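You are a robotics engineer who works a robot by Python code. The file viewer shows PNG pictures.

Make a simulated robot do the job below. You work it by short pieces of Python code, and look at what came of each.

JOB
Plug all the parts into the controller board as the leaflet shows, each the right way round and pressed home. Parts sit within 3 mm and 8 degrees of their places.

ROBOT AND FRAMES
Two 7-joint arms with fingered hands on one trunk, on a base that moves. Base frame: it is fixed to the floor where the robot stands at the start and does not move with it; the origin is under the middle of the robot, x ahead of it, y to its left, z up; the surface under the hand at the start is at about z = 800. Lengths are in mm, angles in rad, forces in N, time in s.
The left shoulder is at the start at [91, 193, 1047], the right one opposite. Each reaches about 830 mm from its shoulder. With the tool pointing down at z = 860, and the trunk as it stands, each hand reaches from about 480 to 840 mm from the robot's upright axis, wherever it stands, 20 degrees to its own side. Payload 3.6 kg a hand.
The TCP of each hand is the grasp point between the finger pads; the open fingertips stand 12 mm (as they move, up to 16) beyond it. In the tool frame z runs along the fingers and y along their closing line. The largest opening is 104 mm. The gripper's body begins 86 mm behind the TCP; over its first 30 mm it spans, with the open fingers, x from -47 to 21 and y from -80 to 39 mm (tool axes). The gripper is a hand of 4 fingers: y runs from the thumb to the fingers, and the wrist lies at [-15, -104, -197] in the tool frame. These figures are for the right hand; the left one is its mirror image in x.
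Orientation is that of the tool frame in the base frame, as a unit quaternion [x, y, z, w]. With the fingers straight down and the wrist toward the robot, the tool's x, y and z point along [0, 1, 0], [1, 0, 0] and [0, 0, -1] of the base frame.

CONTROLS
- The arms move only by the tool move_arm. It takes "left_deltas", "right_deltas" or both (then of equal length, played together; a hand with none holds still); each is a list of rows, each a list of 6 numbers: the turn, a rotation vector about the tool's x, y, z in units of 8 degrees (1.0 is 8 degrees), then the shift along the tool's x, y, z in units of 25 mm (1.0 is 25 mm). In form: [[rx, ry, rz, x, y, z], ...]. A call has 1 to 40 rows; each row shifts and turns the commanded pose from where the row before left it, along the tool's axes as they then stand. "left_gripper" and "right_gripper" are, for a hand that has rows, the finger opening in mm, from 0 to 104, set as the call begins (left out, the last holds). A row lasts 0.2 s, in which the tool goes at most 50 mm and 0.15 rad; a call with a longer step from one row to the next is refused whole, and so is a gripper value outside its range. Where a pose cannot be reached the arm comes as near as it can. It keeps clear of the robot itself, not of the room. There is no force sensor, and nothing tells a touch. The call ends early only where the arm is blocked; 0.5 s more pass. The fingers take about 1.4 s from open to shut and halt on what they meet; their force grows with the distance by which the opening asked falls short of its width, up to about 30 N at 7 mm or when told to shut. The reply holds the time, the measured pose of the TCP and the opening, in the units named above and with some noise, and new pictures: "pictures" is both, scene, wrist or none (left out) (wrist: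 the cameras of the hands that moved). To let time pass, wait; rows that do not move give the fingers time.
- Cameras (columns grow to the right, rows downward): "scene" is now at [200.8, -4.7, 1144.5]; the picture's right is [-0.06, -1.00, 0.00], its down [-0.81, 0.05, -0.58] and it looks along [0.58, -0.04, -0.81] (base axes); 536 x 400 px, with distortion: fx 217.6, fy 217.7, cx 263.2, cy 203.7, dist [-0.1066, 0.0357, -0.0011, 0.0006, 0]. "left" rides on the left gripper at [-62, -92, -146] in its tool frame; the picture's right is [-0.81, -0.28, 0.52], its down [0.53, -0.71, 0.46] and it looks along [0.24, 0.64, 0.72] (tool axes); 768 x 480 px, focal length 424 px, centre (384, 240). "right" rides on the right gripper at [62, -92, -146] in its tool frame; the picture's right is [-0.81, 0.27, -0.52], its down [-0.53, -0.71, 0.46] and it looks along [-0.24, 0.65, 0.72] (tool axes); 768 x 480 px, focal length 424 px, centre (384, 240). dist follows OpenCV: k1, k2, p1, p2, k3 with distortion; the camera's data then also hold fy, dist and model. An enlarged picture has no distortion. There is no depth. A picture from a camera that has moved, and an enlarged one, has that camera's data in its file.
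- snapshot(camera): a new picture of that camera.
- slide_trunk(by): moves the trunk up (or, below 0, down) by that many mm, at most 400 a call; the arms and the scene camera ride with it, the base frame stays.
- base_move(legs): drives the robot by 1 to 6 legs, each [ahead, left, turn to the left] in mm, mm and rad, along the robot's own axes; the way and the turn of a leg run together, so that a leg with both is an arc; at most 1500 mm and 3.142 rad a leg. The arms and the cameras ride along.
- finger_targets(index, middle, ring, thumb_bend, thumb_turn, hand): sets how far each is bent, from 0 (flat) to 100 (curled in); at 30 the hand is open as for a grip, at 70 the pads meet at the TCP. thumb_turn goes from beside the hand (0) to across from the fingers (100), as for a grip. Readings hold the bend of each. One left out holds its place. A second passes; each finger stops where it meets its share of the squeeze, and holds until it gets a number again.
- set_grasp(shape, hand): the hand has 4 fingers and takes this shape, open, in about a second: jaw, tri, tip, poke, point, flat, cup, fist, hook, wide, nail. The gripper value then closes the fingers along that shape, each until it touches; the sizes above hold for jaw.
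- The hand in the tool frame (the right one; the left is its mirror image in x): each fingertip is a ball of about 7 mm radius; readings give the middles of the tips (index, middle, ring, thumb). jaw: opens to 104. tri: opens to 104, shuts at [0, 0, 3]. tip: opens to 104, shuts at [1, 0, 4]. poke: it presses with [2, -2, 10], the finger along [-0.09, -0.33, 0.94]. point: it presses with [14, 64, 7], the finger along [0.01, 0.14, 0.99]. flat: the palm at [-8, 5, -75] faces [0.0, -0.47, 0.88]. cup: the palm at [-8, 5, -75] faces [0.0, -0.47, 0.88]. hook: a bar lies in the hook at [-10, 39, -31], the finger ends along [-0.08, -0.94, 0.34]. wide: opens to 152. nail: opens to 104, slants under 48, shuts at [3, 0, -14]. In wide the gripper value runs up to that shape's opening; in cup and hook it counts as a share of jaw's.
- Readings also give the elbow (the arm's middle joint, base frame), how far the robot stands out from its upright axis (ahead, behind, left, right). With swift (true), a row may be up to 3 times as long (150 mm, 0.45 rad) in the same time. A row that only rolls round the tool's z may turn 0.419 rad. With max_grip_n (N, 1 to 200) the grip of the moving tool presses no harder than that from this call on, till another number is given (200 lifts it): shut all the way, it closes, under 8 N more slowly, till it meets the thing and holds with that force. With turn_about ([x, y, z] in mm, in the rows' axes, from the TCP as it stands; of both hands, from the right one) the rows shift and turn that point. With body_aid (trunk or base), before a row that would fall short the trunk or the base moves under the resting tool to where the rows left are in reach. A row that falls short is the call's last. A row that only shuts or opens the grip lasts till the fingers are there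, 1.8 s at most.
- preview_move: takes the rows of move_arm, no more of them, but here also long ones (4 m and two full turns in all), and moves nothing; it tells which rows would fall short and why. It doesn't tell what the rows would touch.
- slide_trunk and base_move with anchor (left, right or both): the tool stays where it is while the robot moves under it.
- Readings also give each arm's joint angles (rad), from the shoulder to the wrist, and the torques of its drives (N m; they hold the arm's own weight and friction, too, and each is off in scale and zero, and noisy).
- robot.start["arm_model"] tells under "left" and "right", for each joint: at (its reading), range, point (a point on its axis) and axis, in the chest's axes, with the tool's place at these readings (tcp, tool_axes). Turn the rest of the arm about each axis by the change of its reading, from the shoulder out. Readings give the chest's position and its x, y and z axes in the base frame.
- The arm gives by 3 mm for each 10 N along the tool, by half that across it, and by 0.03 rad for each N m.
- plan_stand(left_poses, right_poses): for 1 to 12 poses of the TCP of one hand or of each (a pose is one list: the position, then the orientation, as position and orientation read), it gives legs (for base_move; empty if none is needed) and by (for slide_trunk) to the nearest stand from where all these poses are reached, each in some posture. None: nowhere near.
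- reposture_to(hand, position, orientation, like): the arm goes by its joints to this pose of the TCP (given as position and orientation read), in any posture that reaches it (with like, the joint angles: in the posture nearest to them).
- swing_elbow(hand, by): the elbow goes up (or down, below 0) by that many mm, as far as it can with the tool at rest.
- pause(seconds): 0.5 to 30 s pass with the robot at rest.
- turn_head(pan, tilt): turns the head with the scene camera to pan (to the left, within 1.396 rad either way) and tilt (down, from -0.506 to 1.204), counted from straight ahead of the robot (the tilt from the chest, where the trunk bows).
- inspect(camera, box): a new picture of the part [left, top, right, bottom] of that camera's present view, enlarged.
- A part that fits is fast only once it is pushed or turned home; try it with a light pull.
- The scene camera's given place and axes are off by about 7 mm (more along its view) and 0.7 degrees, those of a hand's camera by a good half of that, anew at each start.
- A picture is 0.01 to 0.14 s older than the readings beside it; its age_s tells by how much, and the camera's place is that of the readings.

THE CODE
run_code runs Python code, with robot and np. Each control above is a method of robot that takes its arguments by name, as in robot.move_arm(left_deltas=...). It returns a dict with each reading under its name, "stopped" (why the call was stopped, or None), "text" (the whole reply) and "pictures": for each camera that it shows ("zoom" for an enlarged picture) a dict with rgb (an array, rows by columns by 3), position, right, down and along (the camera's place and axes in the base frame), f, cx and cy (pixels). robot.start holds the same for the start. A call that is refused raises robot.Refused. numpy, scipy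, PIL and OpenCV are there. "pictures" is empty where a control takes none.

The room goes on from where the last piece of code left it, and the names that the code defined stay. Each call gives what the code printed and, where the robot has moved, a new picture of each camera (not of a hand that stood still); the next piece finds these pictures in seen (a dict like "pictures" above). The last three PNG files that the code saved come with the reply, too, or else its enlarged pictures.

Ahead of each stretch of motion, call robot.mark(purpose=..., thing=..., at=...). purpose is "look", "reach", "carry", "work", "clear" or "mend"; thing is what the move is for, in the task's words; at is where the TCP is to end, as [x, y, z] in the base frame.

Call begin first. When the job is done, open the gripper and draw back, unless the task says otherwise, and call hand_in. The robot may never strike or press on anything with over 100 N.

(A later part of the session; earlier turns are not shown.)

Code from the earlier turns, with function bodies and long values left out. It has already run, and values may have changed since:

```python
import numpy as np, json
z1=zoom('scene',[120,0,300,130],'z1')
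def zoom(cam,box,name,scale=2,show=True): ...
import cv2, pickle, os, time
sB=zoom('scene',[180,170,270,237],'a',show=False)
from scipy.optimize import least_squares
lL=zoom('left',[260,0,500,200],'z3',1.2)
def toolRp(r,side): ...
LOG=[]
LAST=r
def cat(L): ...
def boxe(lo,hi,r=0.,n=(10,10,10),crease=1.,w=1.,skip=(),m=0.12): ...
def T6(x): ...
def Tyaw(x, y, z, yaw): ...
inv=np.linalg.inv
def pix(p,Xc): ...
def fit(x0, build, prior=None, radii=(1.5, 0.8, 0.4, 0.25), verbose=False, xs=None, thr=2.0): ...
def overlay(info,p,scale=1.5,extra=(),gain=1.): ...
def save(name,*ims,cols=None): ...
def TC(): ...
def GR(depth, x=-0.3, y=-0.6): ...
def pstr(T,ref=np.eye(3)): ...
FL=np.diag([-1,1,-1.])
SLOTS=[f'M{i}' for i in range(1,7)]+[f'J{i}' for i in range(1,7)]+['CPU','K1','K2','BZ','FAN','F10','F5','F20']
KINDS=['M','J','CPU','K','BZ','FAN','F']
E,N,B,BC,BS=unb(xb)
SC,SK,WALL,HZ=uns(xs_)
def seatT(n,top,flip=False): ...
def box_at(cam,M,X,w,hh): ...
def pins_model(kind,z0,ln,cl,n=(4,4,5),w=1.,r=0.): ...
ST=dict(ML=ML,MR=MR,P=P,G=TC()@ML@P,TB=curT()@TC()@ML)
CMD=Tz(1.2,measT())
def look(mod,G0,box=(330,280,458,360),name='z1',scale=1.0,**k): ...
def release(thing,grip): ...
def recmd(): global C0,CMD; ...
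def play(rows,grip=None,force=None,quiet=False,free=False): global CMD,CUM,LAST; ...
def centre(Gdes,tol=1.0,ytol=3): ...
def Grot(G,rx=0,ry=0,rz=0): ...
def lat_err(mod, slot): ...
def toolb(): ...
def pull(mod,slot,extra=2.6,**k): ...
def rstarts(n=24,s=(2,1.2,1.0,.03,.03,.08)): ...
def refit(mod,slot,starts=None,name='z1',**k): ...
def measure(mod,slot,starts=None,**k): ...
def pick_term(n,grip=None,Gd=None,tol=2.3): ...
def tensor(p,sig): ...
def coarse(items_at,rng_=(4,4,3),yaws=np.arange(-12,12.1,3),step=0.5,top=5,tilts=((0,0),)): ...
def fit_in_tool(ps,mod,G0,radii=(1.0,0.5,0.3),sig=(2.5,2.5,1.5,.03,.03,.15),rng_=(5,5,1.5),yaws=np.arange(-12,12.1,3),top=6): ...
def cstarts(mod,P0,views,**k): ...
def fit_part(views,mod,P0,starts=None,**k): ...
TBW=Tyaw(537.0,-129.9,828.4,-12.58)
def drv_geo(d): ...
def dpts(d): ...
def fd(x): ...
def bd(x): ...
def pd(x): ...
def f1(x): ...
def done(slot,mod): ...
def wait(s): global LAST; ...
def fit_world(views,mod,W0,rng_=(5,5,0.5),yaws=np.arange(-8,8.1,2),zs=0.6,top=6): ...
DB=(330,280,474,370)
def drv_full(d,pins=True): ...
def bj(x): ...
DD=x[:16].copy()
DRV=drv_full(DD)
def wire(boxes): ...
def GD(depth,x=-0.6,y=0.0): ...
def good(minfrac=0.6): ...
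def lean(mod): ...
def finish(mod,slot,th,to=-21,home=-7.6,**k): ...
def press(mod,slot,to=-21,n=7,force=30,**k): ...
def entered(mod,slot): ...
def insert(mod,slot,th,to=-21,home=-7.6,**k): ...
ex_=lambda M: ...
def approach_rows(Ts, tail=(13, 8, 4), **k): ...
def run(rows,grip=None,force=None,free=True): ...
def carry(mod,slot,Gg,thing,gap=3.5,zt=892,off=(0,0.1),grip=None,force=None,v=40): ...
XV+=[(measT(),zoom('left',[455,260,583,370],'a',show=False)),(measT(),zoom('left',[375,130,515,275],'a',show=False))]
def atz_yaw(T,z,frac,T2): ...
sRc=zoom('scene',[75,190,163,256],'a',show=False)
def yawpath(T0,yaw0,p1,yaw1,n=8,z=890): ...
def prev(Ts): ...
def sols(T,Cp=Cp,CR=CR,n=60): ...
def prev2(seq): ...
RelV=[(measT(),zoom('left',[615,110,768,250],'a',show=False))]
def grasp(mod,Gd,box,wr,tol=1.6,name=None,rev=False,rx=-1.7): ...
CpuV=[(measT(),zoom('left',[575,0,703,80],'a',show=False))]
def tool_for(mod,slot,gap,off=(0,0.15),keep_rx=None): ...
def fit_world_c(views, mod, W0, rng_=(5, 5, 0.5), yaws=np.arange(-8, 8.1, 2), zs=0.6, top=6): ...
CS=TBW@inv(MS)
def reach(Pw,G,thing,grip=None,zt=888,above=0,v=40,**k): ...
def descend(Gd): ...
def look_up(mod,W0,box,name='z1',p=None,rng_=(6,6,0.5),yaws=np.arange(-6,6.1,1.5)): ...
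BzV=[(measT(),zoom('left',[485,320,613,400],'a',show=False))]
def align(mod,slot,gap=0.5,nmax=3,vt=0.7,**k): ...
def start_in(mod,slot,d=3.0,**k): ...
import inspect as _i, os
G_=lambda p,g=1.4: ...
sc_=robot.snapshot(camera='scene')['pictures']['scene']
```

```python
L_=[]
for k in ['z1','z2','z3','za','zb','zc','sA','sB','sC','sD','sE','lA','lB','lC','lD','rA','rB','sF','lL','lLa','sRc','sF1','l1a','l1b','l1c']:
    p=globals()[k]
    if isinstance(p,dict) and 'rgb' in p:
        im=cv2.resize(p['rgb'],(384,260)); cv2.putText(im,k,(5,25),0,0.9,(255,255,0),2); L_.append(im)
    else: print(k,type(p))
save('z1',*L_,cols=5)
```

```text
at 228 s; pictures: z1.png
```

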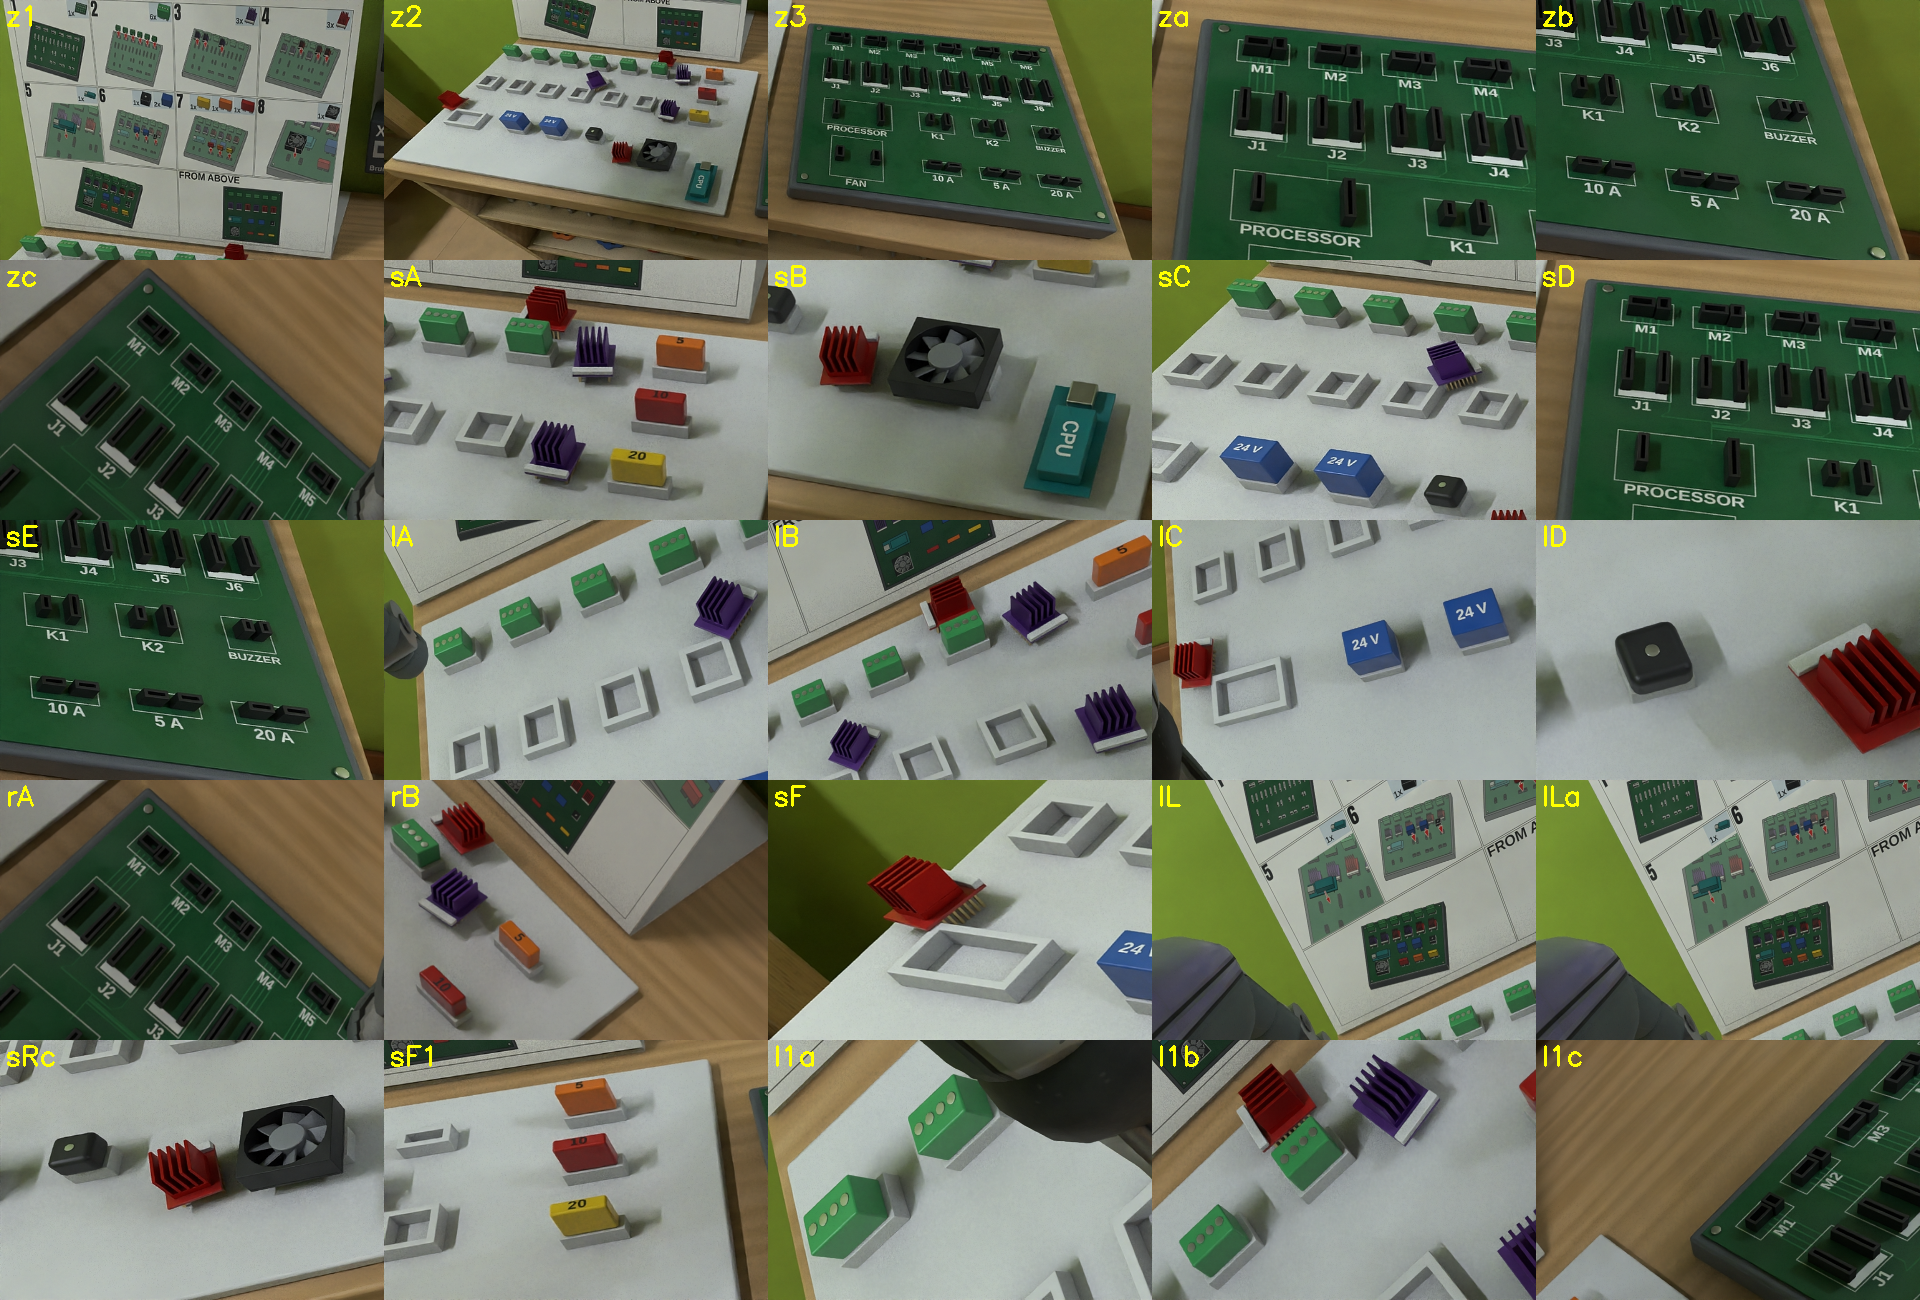

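```python
up2=lambda p,s=2:cv2.resize(p['rgb'],None,fx=s,fy=s,interpolation=cv2.INTER_CUBIC)
print(z1['rgb'].shape,lL['rgb'].shape,sB['rgb'].shape,os.listdir('pics')[:20],len(os.listdir('pics')))
save('z1',up2(z1,2.5)); save('z2',up2(lL,2)); save('z3',up2(sB,2),up2(sRc,2),cols=1)
```

```text
(396, 536, 3) (480, 768, 3) (396, 536, 3) ['011_zoom.png', '645_scene.json', '106_zoom.png', '001_scene.png', '122_zoom.png', '366_zoom.png', '458_zoom.json', '272_zoom.png', '298_zoom.json', '273_left.json', '482_zoom.json', '507_left.png', '265_left.png', '252_zoom.png', '573_right.png', '477_zoom.json', '090_zoom.json', '196_zoom.json', '050_zoom.json', '371_left.png'] 1440
at 228 s; pictures: z1.png, z2.png, z3.png
```

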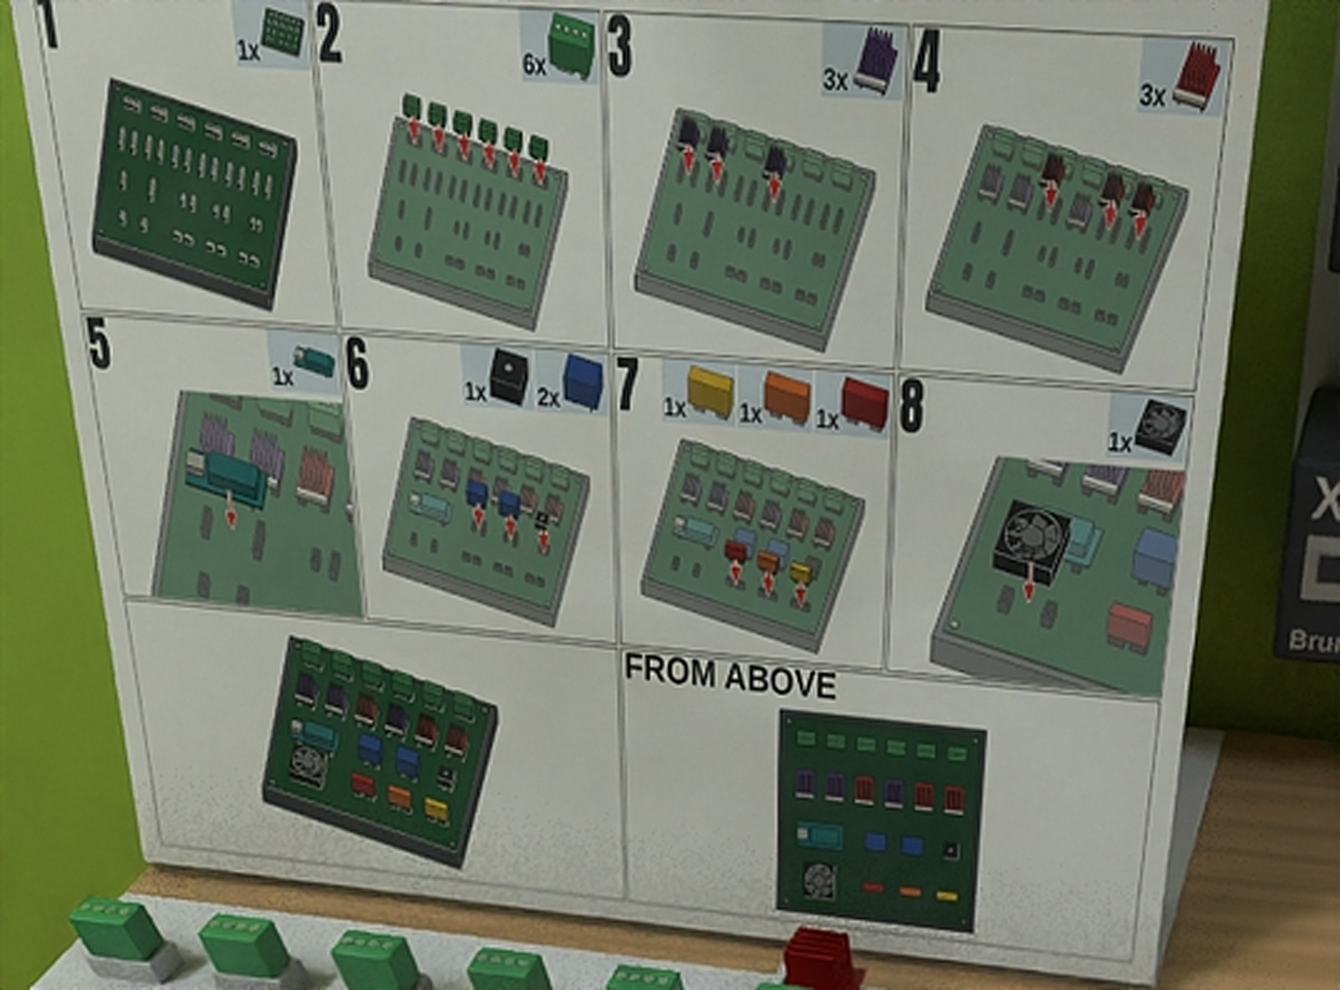

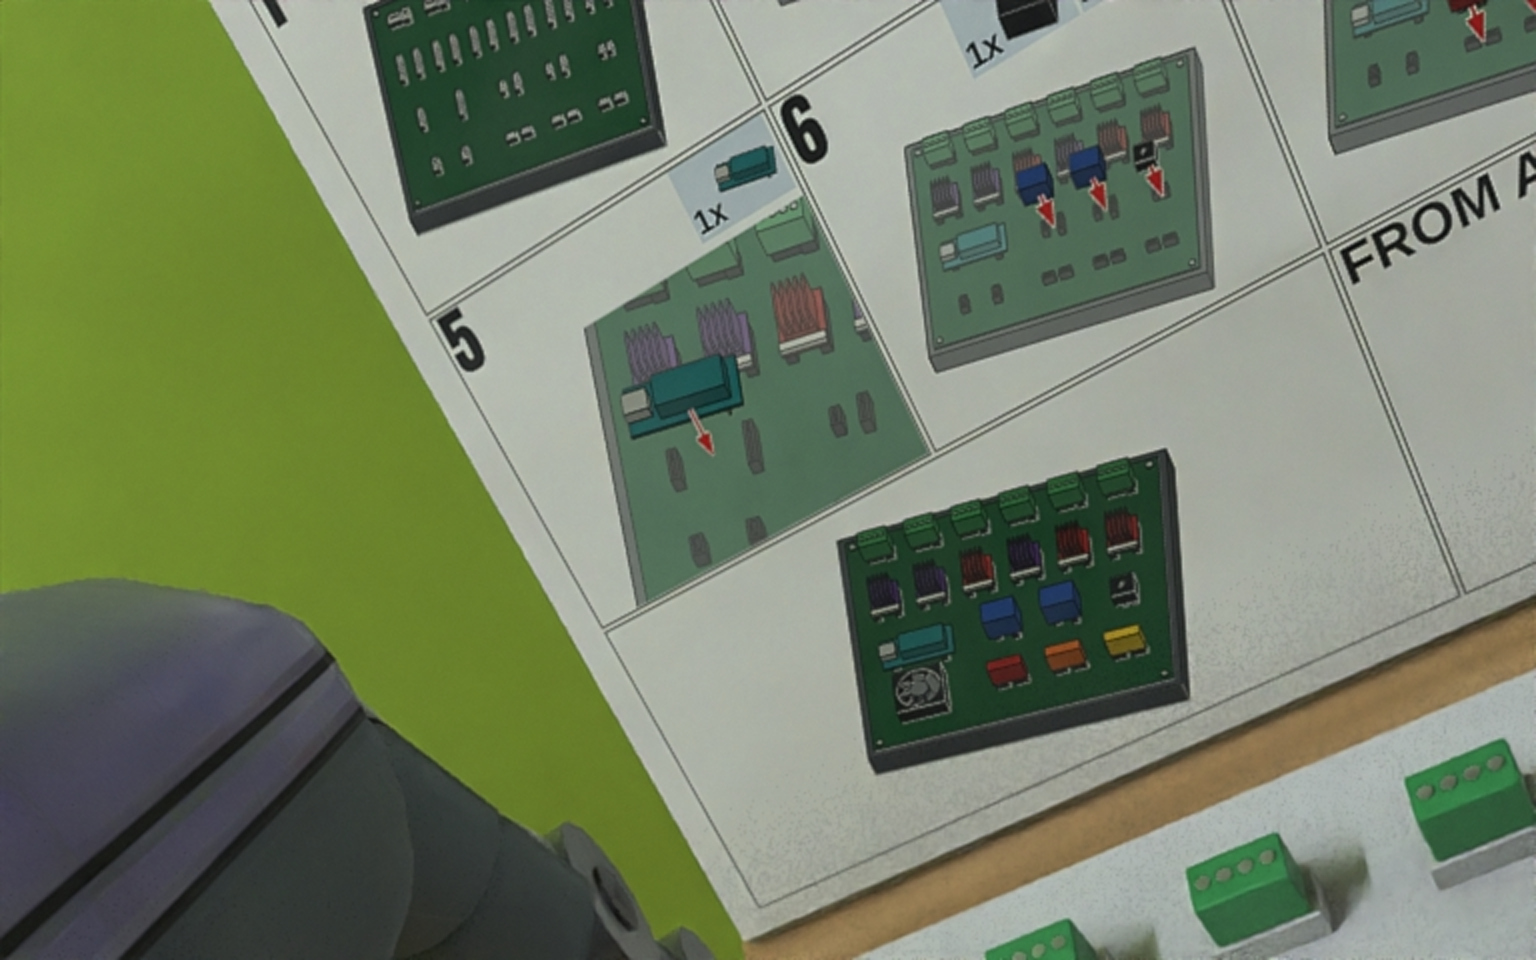

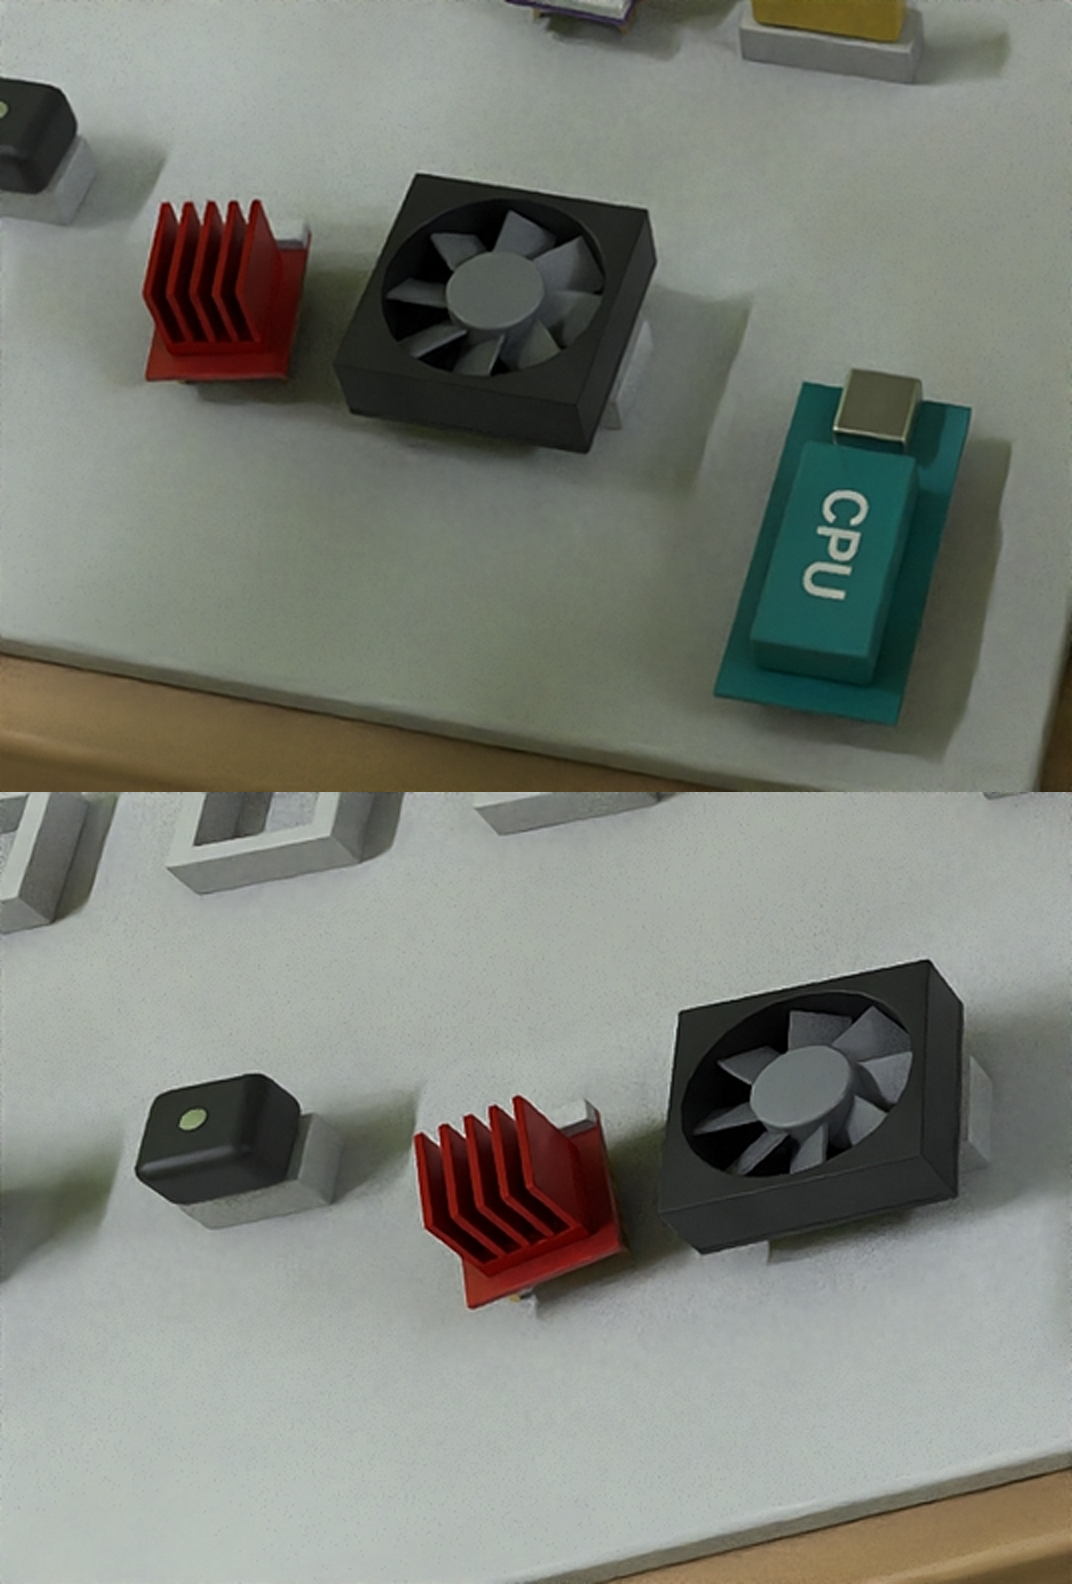

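```python
def cpu_geo(d):
    Wp,Lp,tp,H,xl,xr,Lb,ul,ur,lu,hu=d[:11]; z1=-H+tp
    return ([-Wp/2,-Lp/2,-H],[Wp/2,Lp/2,z1]),([xl,-Lb/2,z1],[xr,Lb/2,0]),([ul,-lu/2,z1],[ur,lu/2,z1+hu])
T_,p_=CpuV[0]; Cc=T_@TC()
def cpts(d):
    Wp,Lp,tp,H,xl,xr,Lb,ul,ur,lu,hu=d; z1=-H+tp
    return np.array([[-Wp/2,Lp/2,z1],[-Wp/2,-Lp/2,z1],[Wp/2,Lp/2,z1],[xl,Lb/2,0],[xl,-Lb/2,0],[xr,Lb/2,0],[xl,Lb/2,z1],[xr,Lb/2,z1],[ul,lu/2,z1+hu],[ul,-lu/2,z1+hu],[ur,-lu/2,z1+hu],[ur,lu/2,z1+hu],[ul,lu/2,z1]])
uvs=np.array([[395,436],[713,246],[57,180],[328,235],[521,119],[117,91],[340,313],[130,165],[482,326],[615,244],[525,188],[393,264],[488,376]],float)
d0=np.array([57.4,27.6,1.5,12,-15,24,18,-28,-17,13,6.])
def f(x):
    d=x[4:]; W=Tyaw(x[0],x[1],x[2],x[3]); M=inv(Cc)@W
    return np.r_[(pix(p_,cpts(d)@M[:3,:3].T+M[:3,3])-uvs).ravel()/2,(d-d0)/[.3,.3,.01,5,5,5,5,5,5,5,5],(x[2]-d[3]-817.5)/2]
s=least_squares(f,np.r_[405,6,830,-104,d0]); print(s.x.round(2),np.sqrt(np.mean(s.fun**2))); xc0=s.x
MRw=TBW@inv(ST['MR'])
Xb=(inv(TBW)@np.r_[xc0[:3],1])[:3]; print(Xb)
rC=zoom('right',box_at('right',ST['MR'],Xb,128,80),'z1')
sCpu=zoom('scene',box_at('scene',inv(CS),xc0[:3],90,67),'z2')
```

```text
[ 401.18    4.57  826.18 -104.05   57.29   27.58    1.5    10.4   -11.53   23.81   17.1   -28.44  -16.27   11.33    6.  ] 0.7801760964918034
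[-101.07 -163.54   -0.34]
at 228 s; pictures: z1.png, z2.png
```

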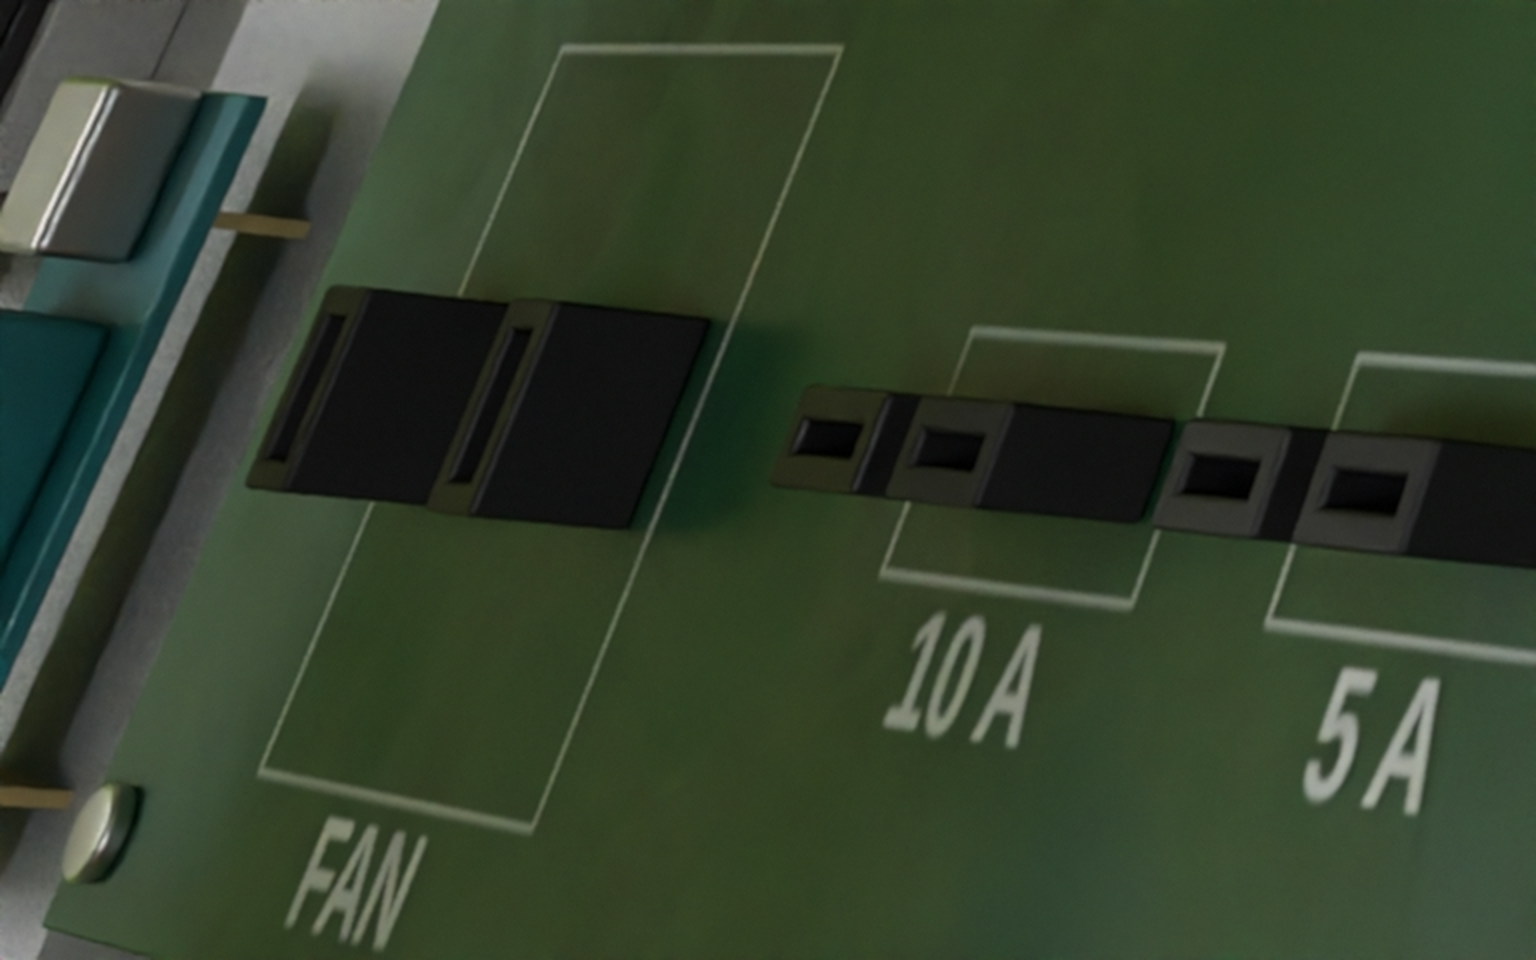

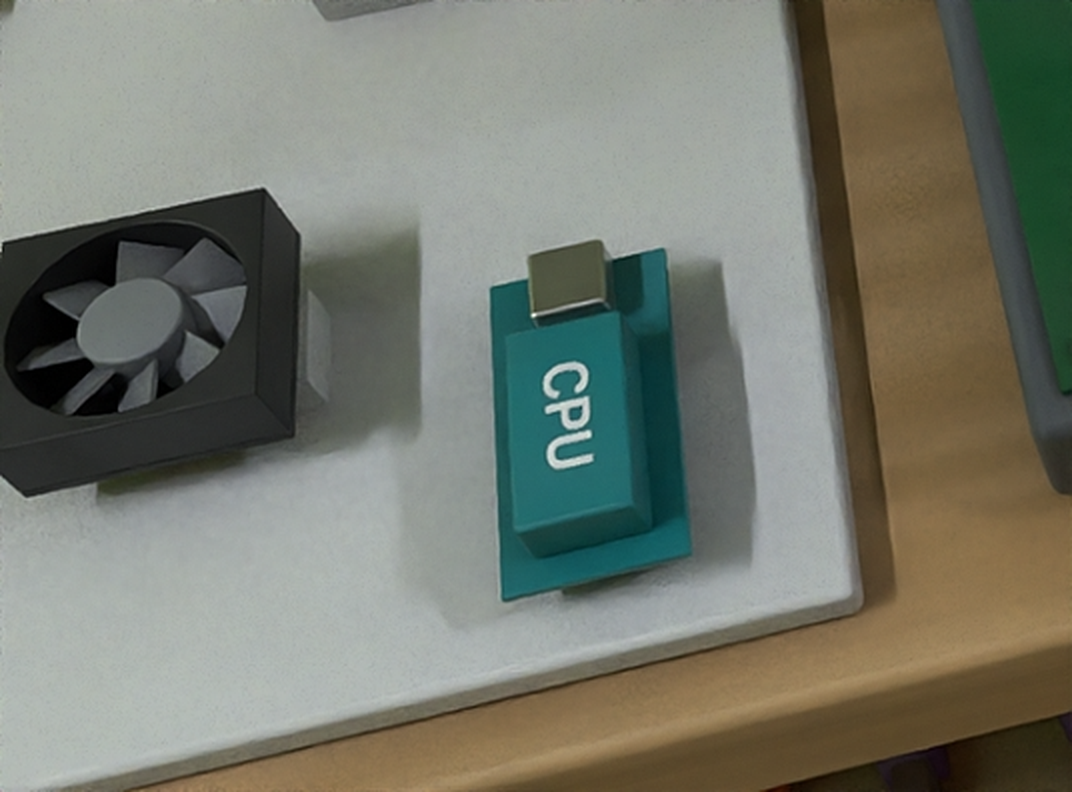

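```python
def cpu_full(d):
    pcb,blk,usb=cpu_geo(d); H=d[3]
    pm,pb=pins_model('CPU',-H,8.0,0.33,n=(1,5,4),w=0.8)
    ms=[boxe(*pcb,0.25,n=(26,14,0),crease=0,m=0.04),boxe(*blk,0.6,n=(16,9,4),crease=1,skip=('bottom',),m=0.08),boxe(*usb,0.6,n=(5,5,2),crease=0,skip=('bottom',),w=0.7)]+pm
    return dict(m=cat(ms),boxes=pb+[pcb,blk,usb],H=H,W=d[6],pin=8.0)
W0=Tyaw(*xc0[:4]); Cs=[Cc,TBW@inv(ST['MR']),CS]; Ps=[p_,rC,sCpu]
dc=xc0[4:].copy(); mod=cpu_full(dc)
Wv=[]
for C_,q_ in zip(Cs,Ps):
    W_,i_=fit_world_c([(C_,q_)],mod,W0,rng_=(7,7,3),yaws=np.arange(-2,2.1,1),zs=3); Wv.append(W_)
def bc(x):
    mod=cpu_full(x[:11]); return [dict(p=q_,m=mod['m'],boxes=mod['boxes'],M=inv(C_)@W_@T6(x[11+6*i:17+6*i])) for i,(C_,q_,W_) in enumerate(zip(Cs,Ps,Wv))]
def pc(x): return np.r_[(x[:11]-np.r_[57.4,27.6,dc[2:]])/[.1,.1,.1,1,1,1,1,1,1,1,1],x[11:]/np.tile([3,3,3,.01,.01,.02],3)]
xc,sd,inf=fit(np.r_[dc,np.zeros(18)],bc,pc,radii=(1.2,0.7,0.4,0.3),xs=np.r_[np.ones(11),np.tile([1,1,1,.02,.02,.02],3)])
print(xc[:11].round(2),sd[:11].round(2),inf['n'],inf['rms'])
for i in range(3): print(pstr(Wv[i]@T6(xc[11+6*i:17+6*i])))
save('z1',*[overlay(inf,q_,1.3,gain=1.4) for q_ in Ps],cols=2)
```

```text
[400.22   4.55 826.22] -104.8 63.0 [72]
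[401.47   1.56 826.86] -102.4 32.5 [49]
[402.44   2.89 826.76] -104.4 69.2 [79]
[ 57.31  27.65   1.47   9.94 -12.05  24.44  16.59 -28.33 -17.36  11.76   6.3 ] [0.09 0.07 0.09 0.28 0.07 0.37 0.3  0.09 0.39 0.37 0.09] [76, 50, 79] 0.6115945013773908
[400.13   4.67 825.66] rot [ -1.63  -0.39 165.15]
[401.49   1.54 826.41] rot [  0.76  -0.05 167.69]
[402.63   2.98 826.06] rot [ -0.35   1.02 165.53]
at 228 s; pictures: z1.png
```

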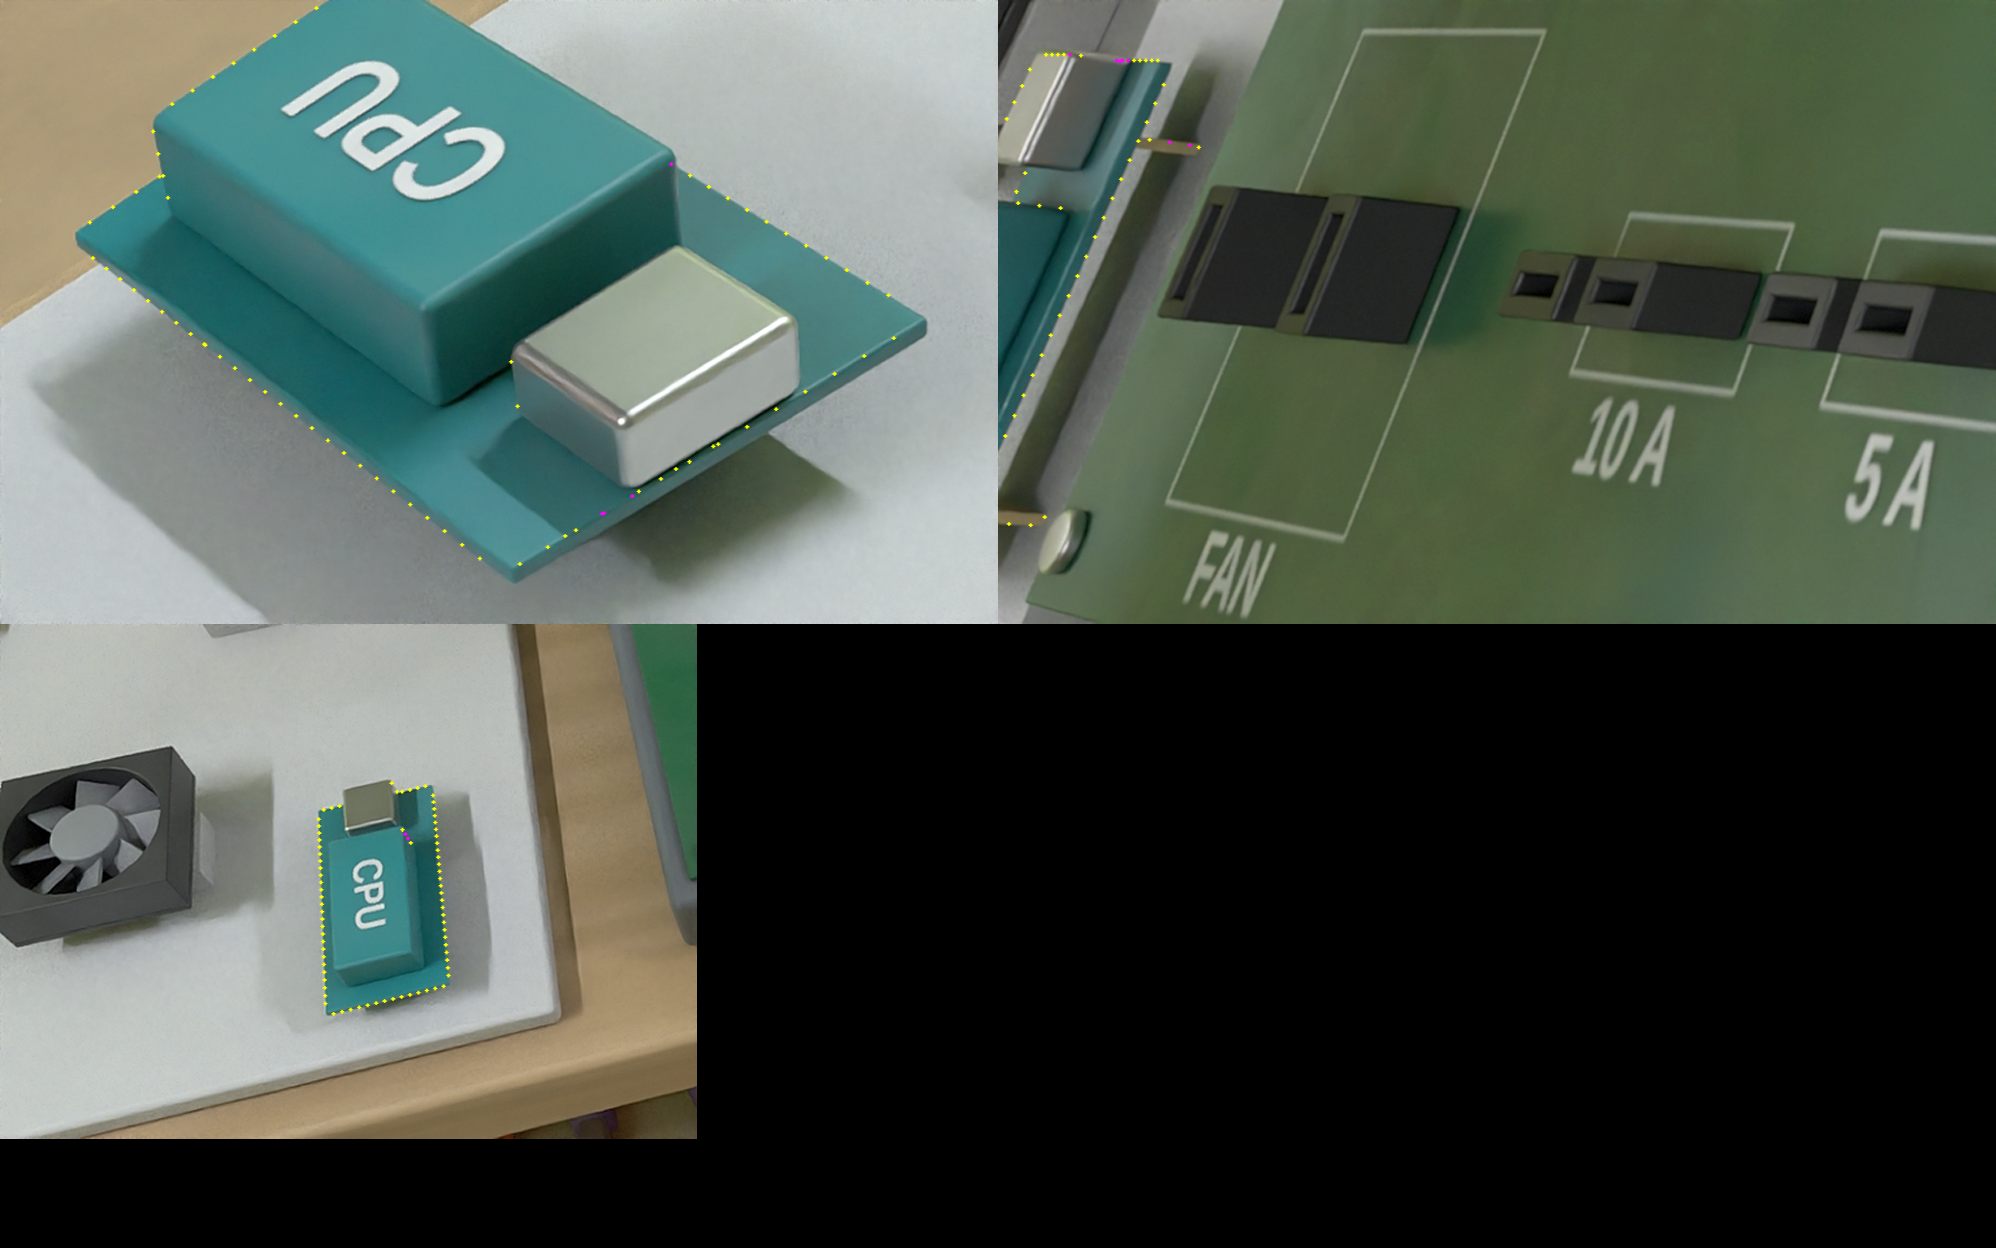

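```python
print(open('printed.txt').read()[-600:])
a1=zoom('left',DB,'z1',scale=1.5)
c=(ST['P']@[0,0,-5,1])[:3]; a2=zoom('right',box_at('right',ST['MR'],c,176,110),'z2',scale=1.5)
print(len(LOG)); print(pstr(ST['G'],FL))
```

```text
138
[-2.04 -3.49 -1.24] rot [-1.43 -0.95 -0.09]
at 228 s; pictures: z1.png, z2.png
```

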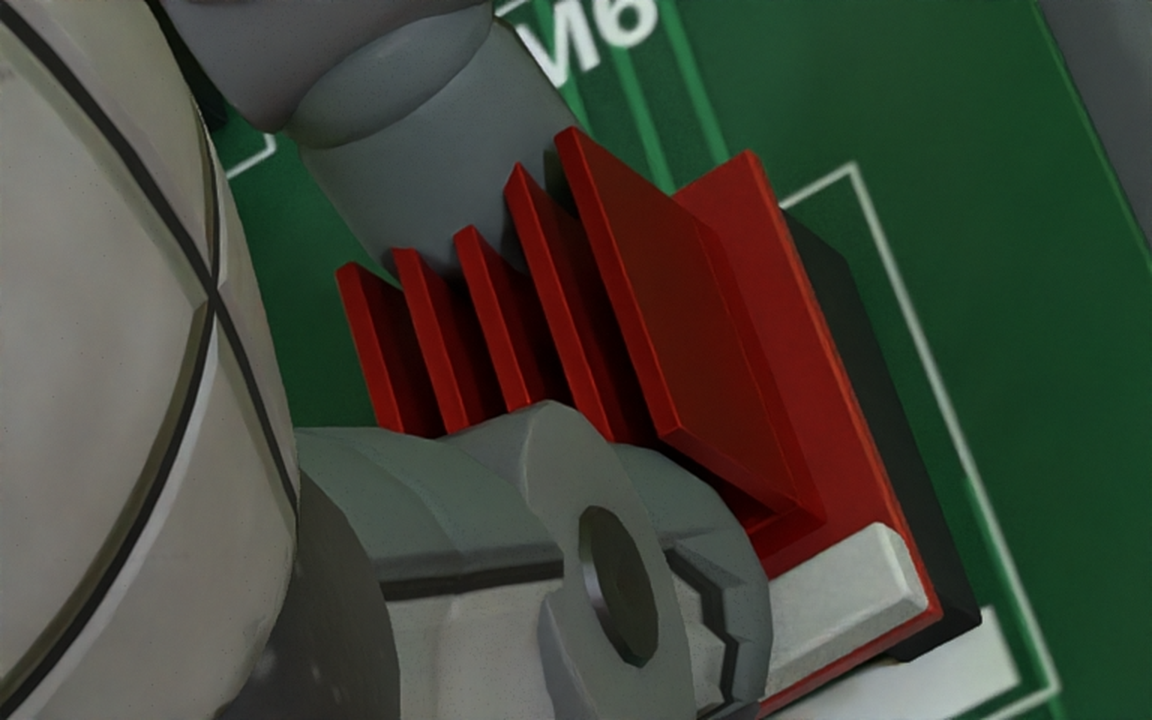

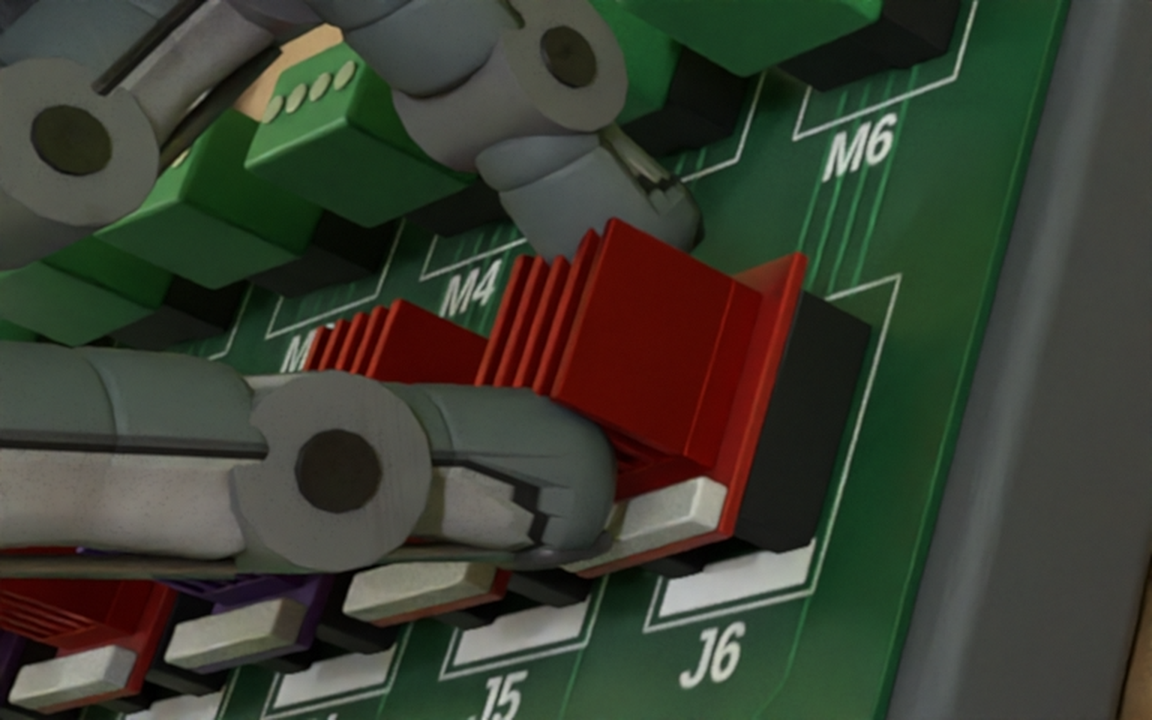

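```python
def shr(b,e): return (np.array(b[0])+e,np.array(b[1])-e)
def cpu_full(d):
    pcb,blk,usb=cpu_geo(d); H=d[3]
    pm,pb=pins_model('CPU',-H,8.0,0.33,n=(1,5,4),w=0.8)
    ms=[boxe(*pcb,0.25,n=(26,14,0),crease=0,m=0.04),boxe(*blk,0.6,n=(16,9,4),crease=1,skip=('bottom',),m=0.08,w=0.7),boxe(*usb,0.6,n=(5,5,2),crease=0,skip=('bottom',),w=0.7)]+pm
    return dict(m=cat(ms),boxes=pb+[pcb,shr(blk,0.1),shr(usb,0.1)],H=H,W=d[6],pin=8.0)
xc,sd,inf=fit(np.r_[dc,xc[11:]],bc,pc,radii=(0.9,0.6,0.4,0.3),xs=np.r_[np.ones(11),np.tile([1,1,1,.02,.02,.02],3)])
print(xc[:11].round(2),sd[:11].round(2),inf['n'],inf['rms'])
for i in range(3): print(pstr(Wv[i]@T6(xc[11+6*i:17+6*i])))
save('z1',*[overlay(inf,q_,1.3,gain=1.4) for q_ in Ps],cols=2)
DC=xc[:11].copy(); CPUm=cpu_full(DC)
Wc=Tyaw(401.0,4.5,817.3+DC[3],-104.5); Gc=GR(2.4,-0.6+1.0,-0.3)
tp=Wc@inv(Gc); hv=TBW@seatT('CPU',HZ+CPUm['H'])@inv(Gc); print(pstr(tp),pstr(hv))
s1_=yawpath(CMD,-14,tp[:3,3],-104.5,n=6); prev2(s1_)
prev2(s1_+yawpath(tp,-104.5,hv[:3,3]-[0,0,12],-12.6,n=6))
Rr,tr=toolRp(LAST,'right'); print('right wrist',tr+Rr@[-15,-104,-197])
```

```text
[ 57.27  27.77   1.38  10.49 -12.29  23.61  18.   -28.51 -17.31  11.82   6.31] [0.08 0.06 0.09 0.08 0.06 0.09 0.06 0.08 0.09 0.08 0.06] [125, 51, 148] 0.6243553380656818
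[400.21   4.69 826.29] rot [ -1.46  -0.09 165.17]
[401.46   1.91 826.91] rot [  0.88  -0.35 168.19]
[403.84   3.18 824.79] rot [ -1.37   0.79 165.35]
[400.54   4.31 829.19] rot [178.56 -22.72   0.  ] [ 433.85 -127.42  846.47] rot [140.46 112.57   0.  ]
    8 every row is in reach
    16 every row is in reach
right wrist [ 252.83 -575.25  927.52]
at 228 s; pictures: scene, z1.png
```

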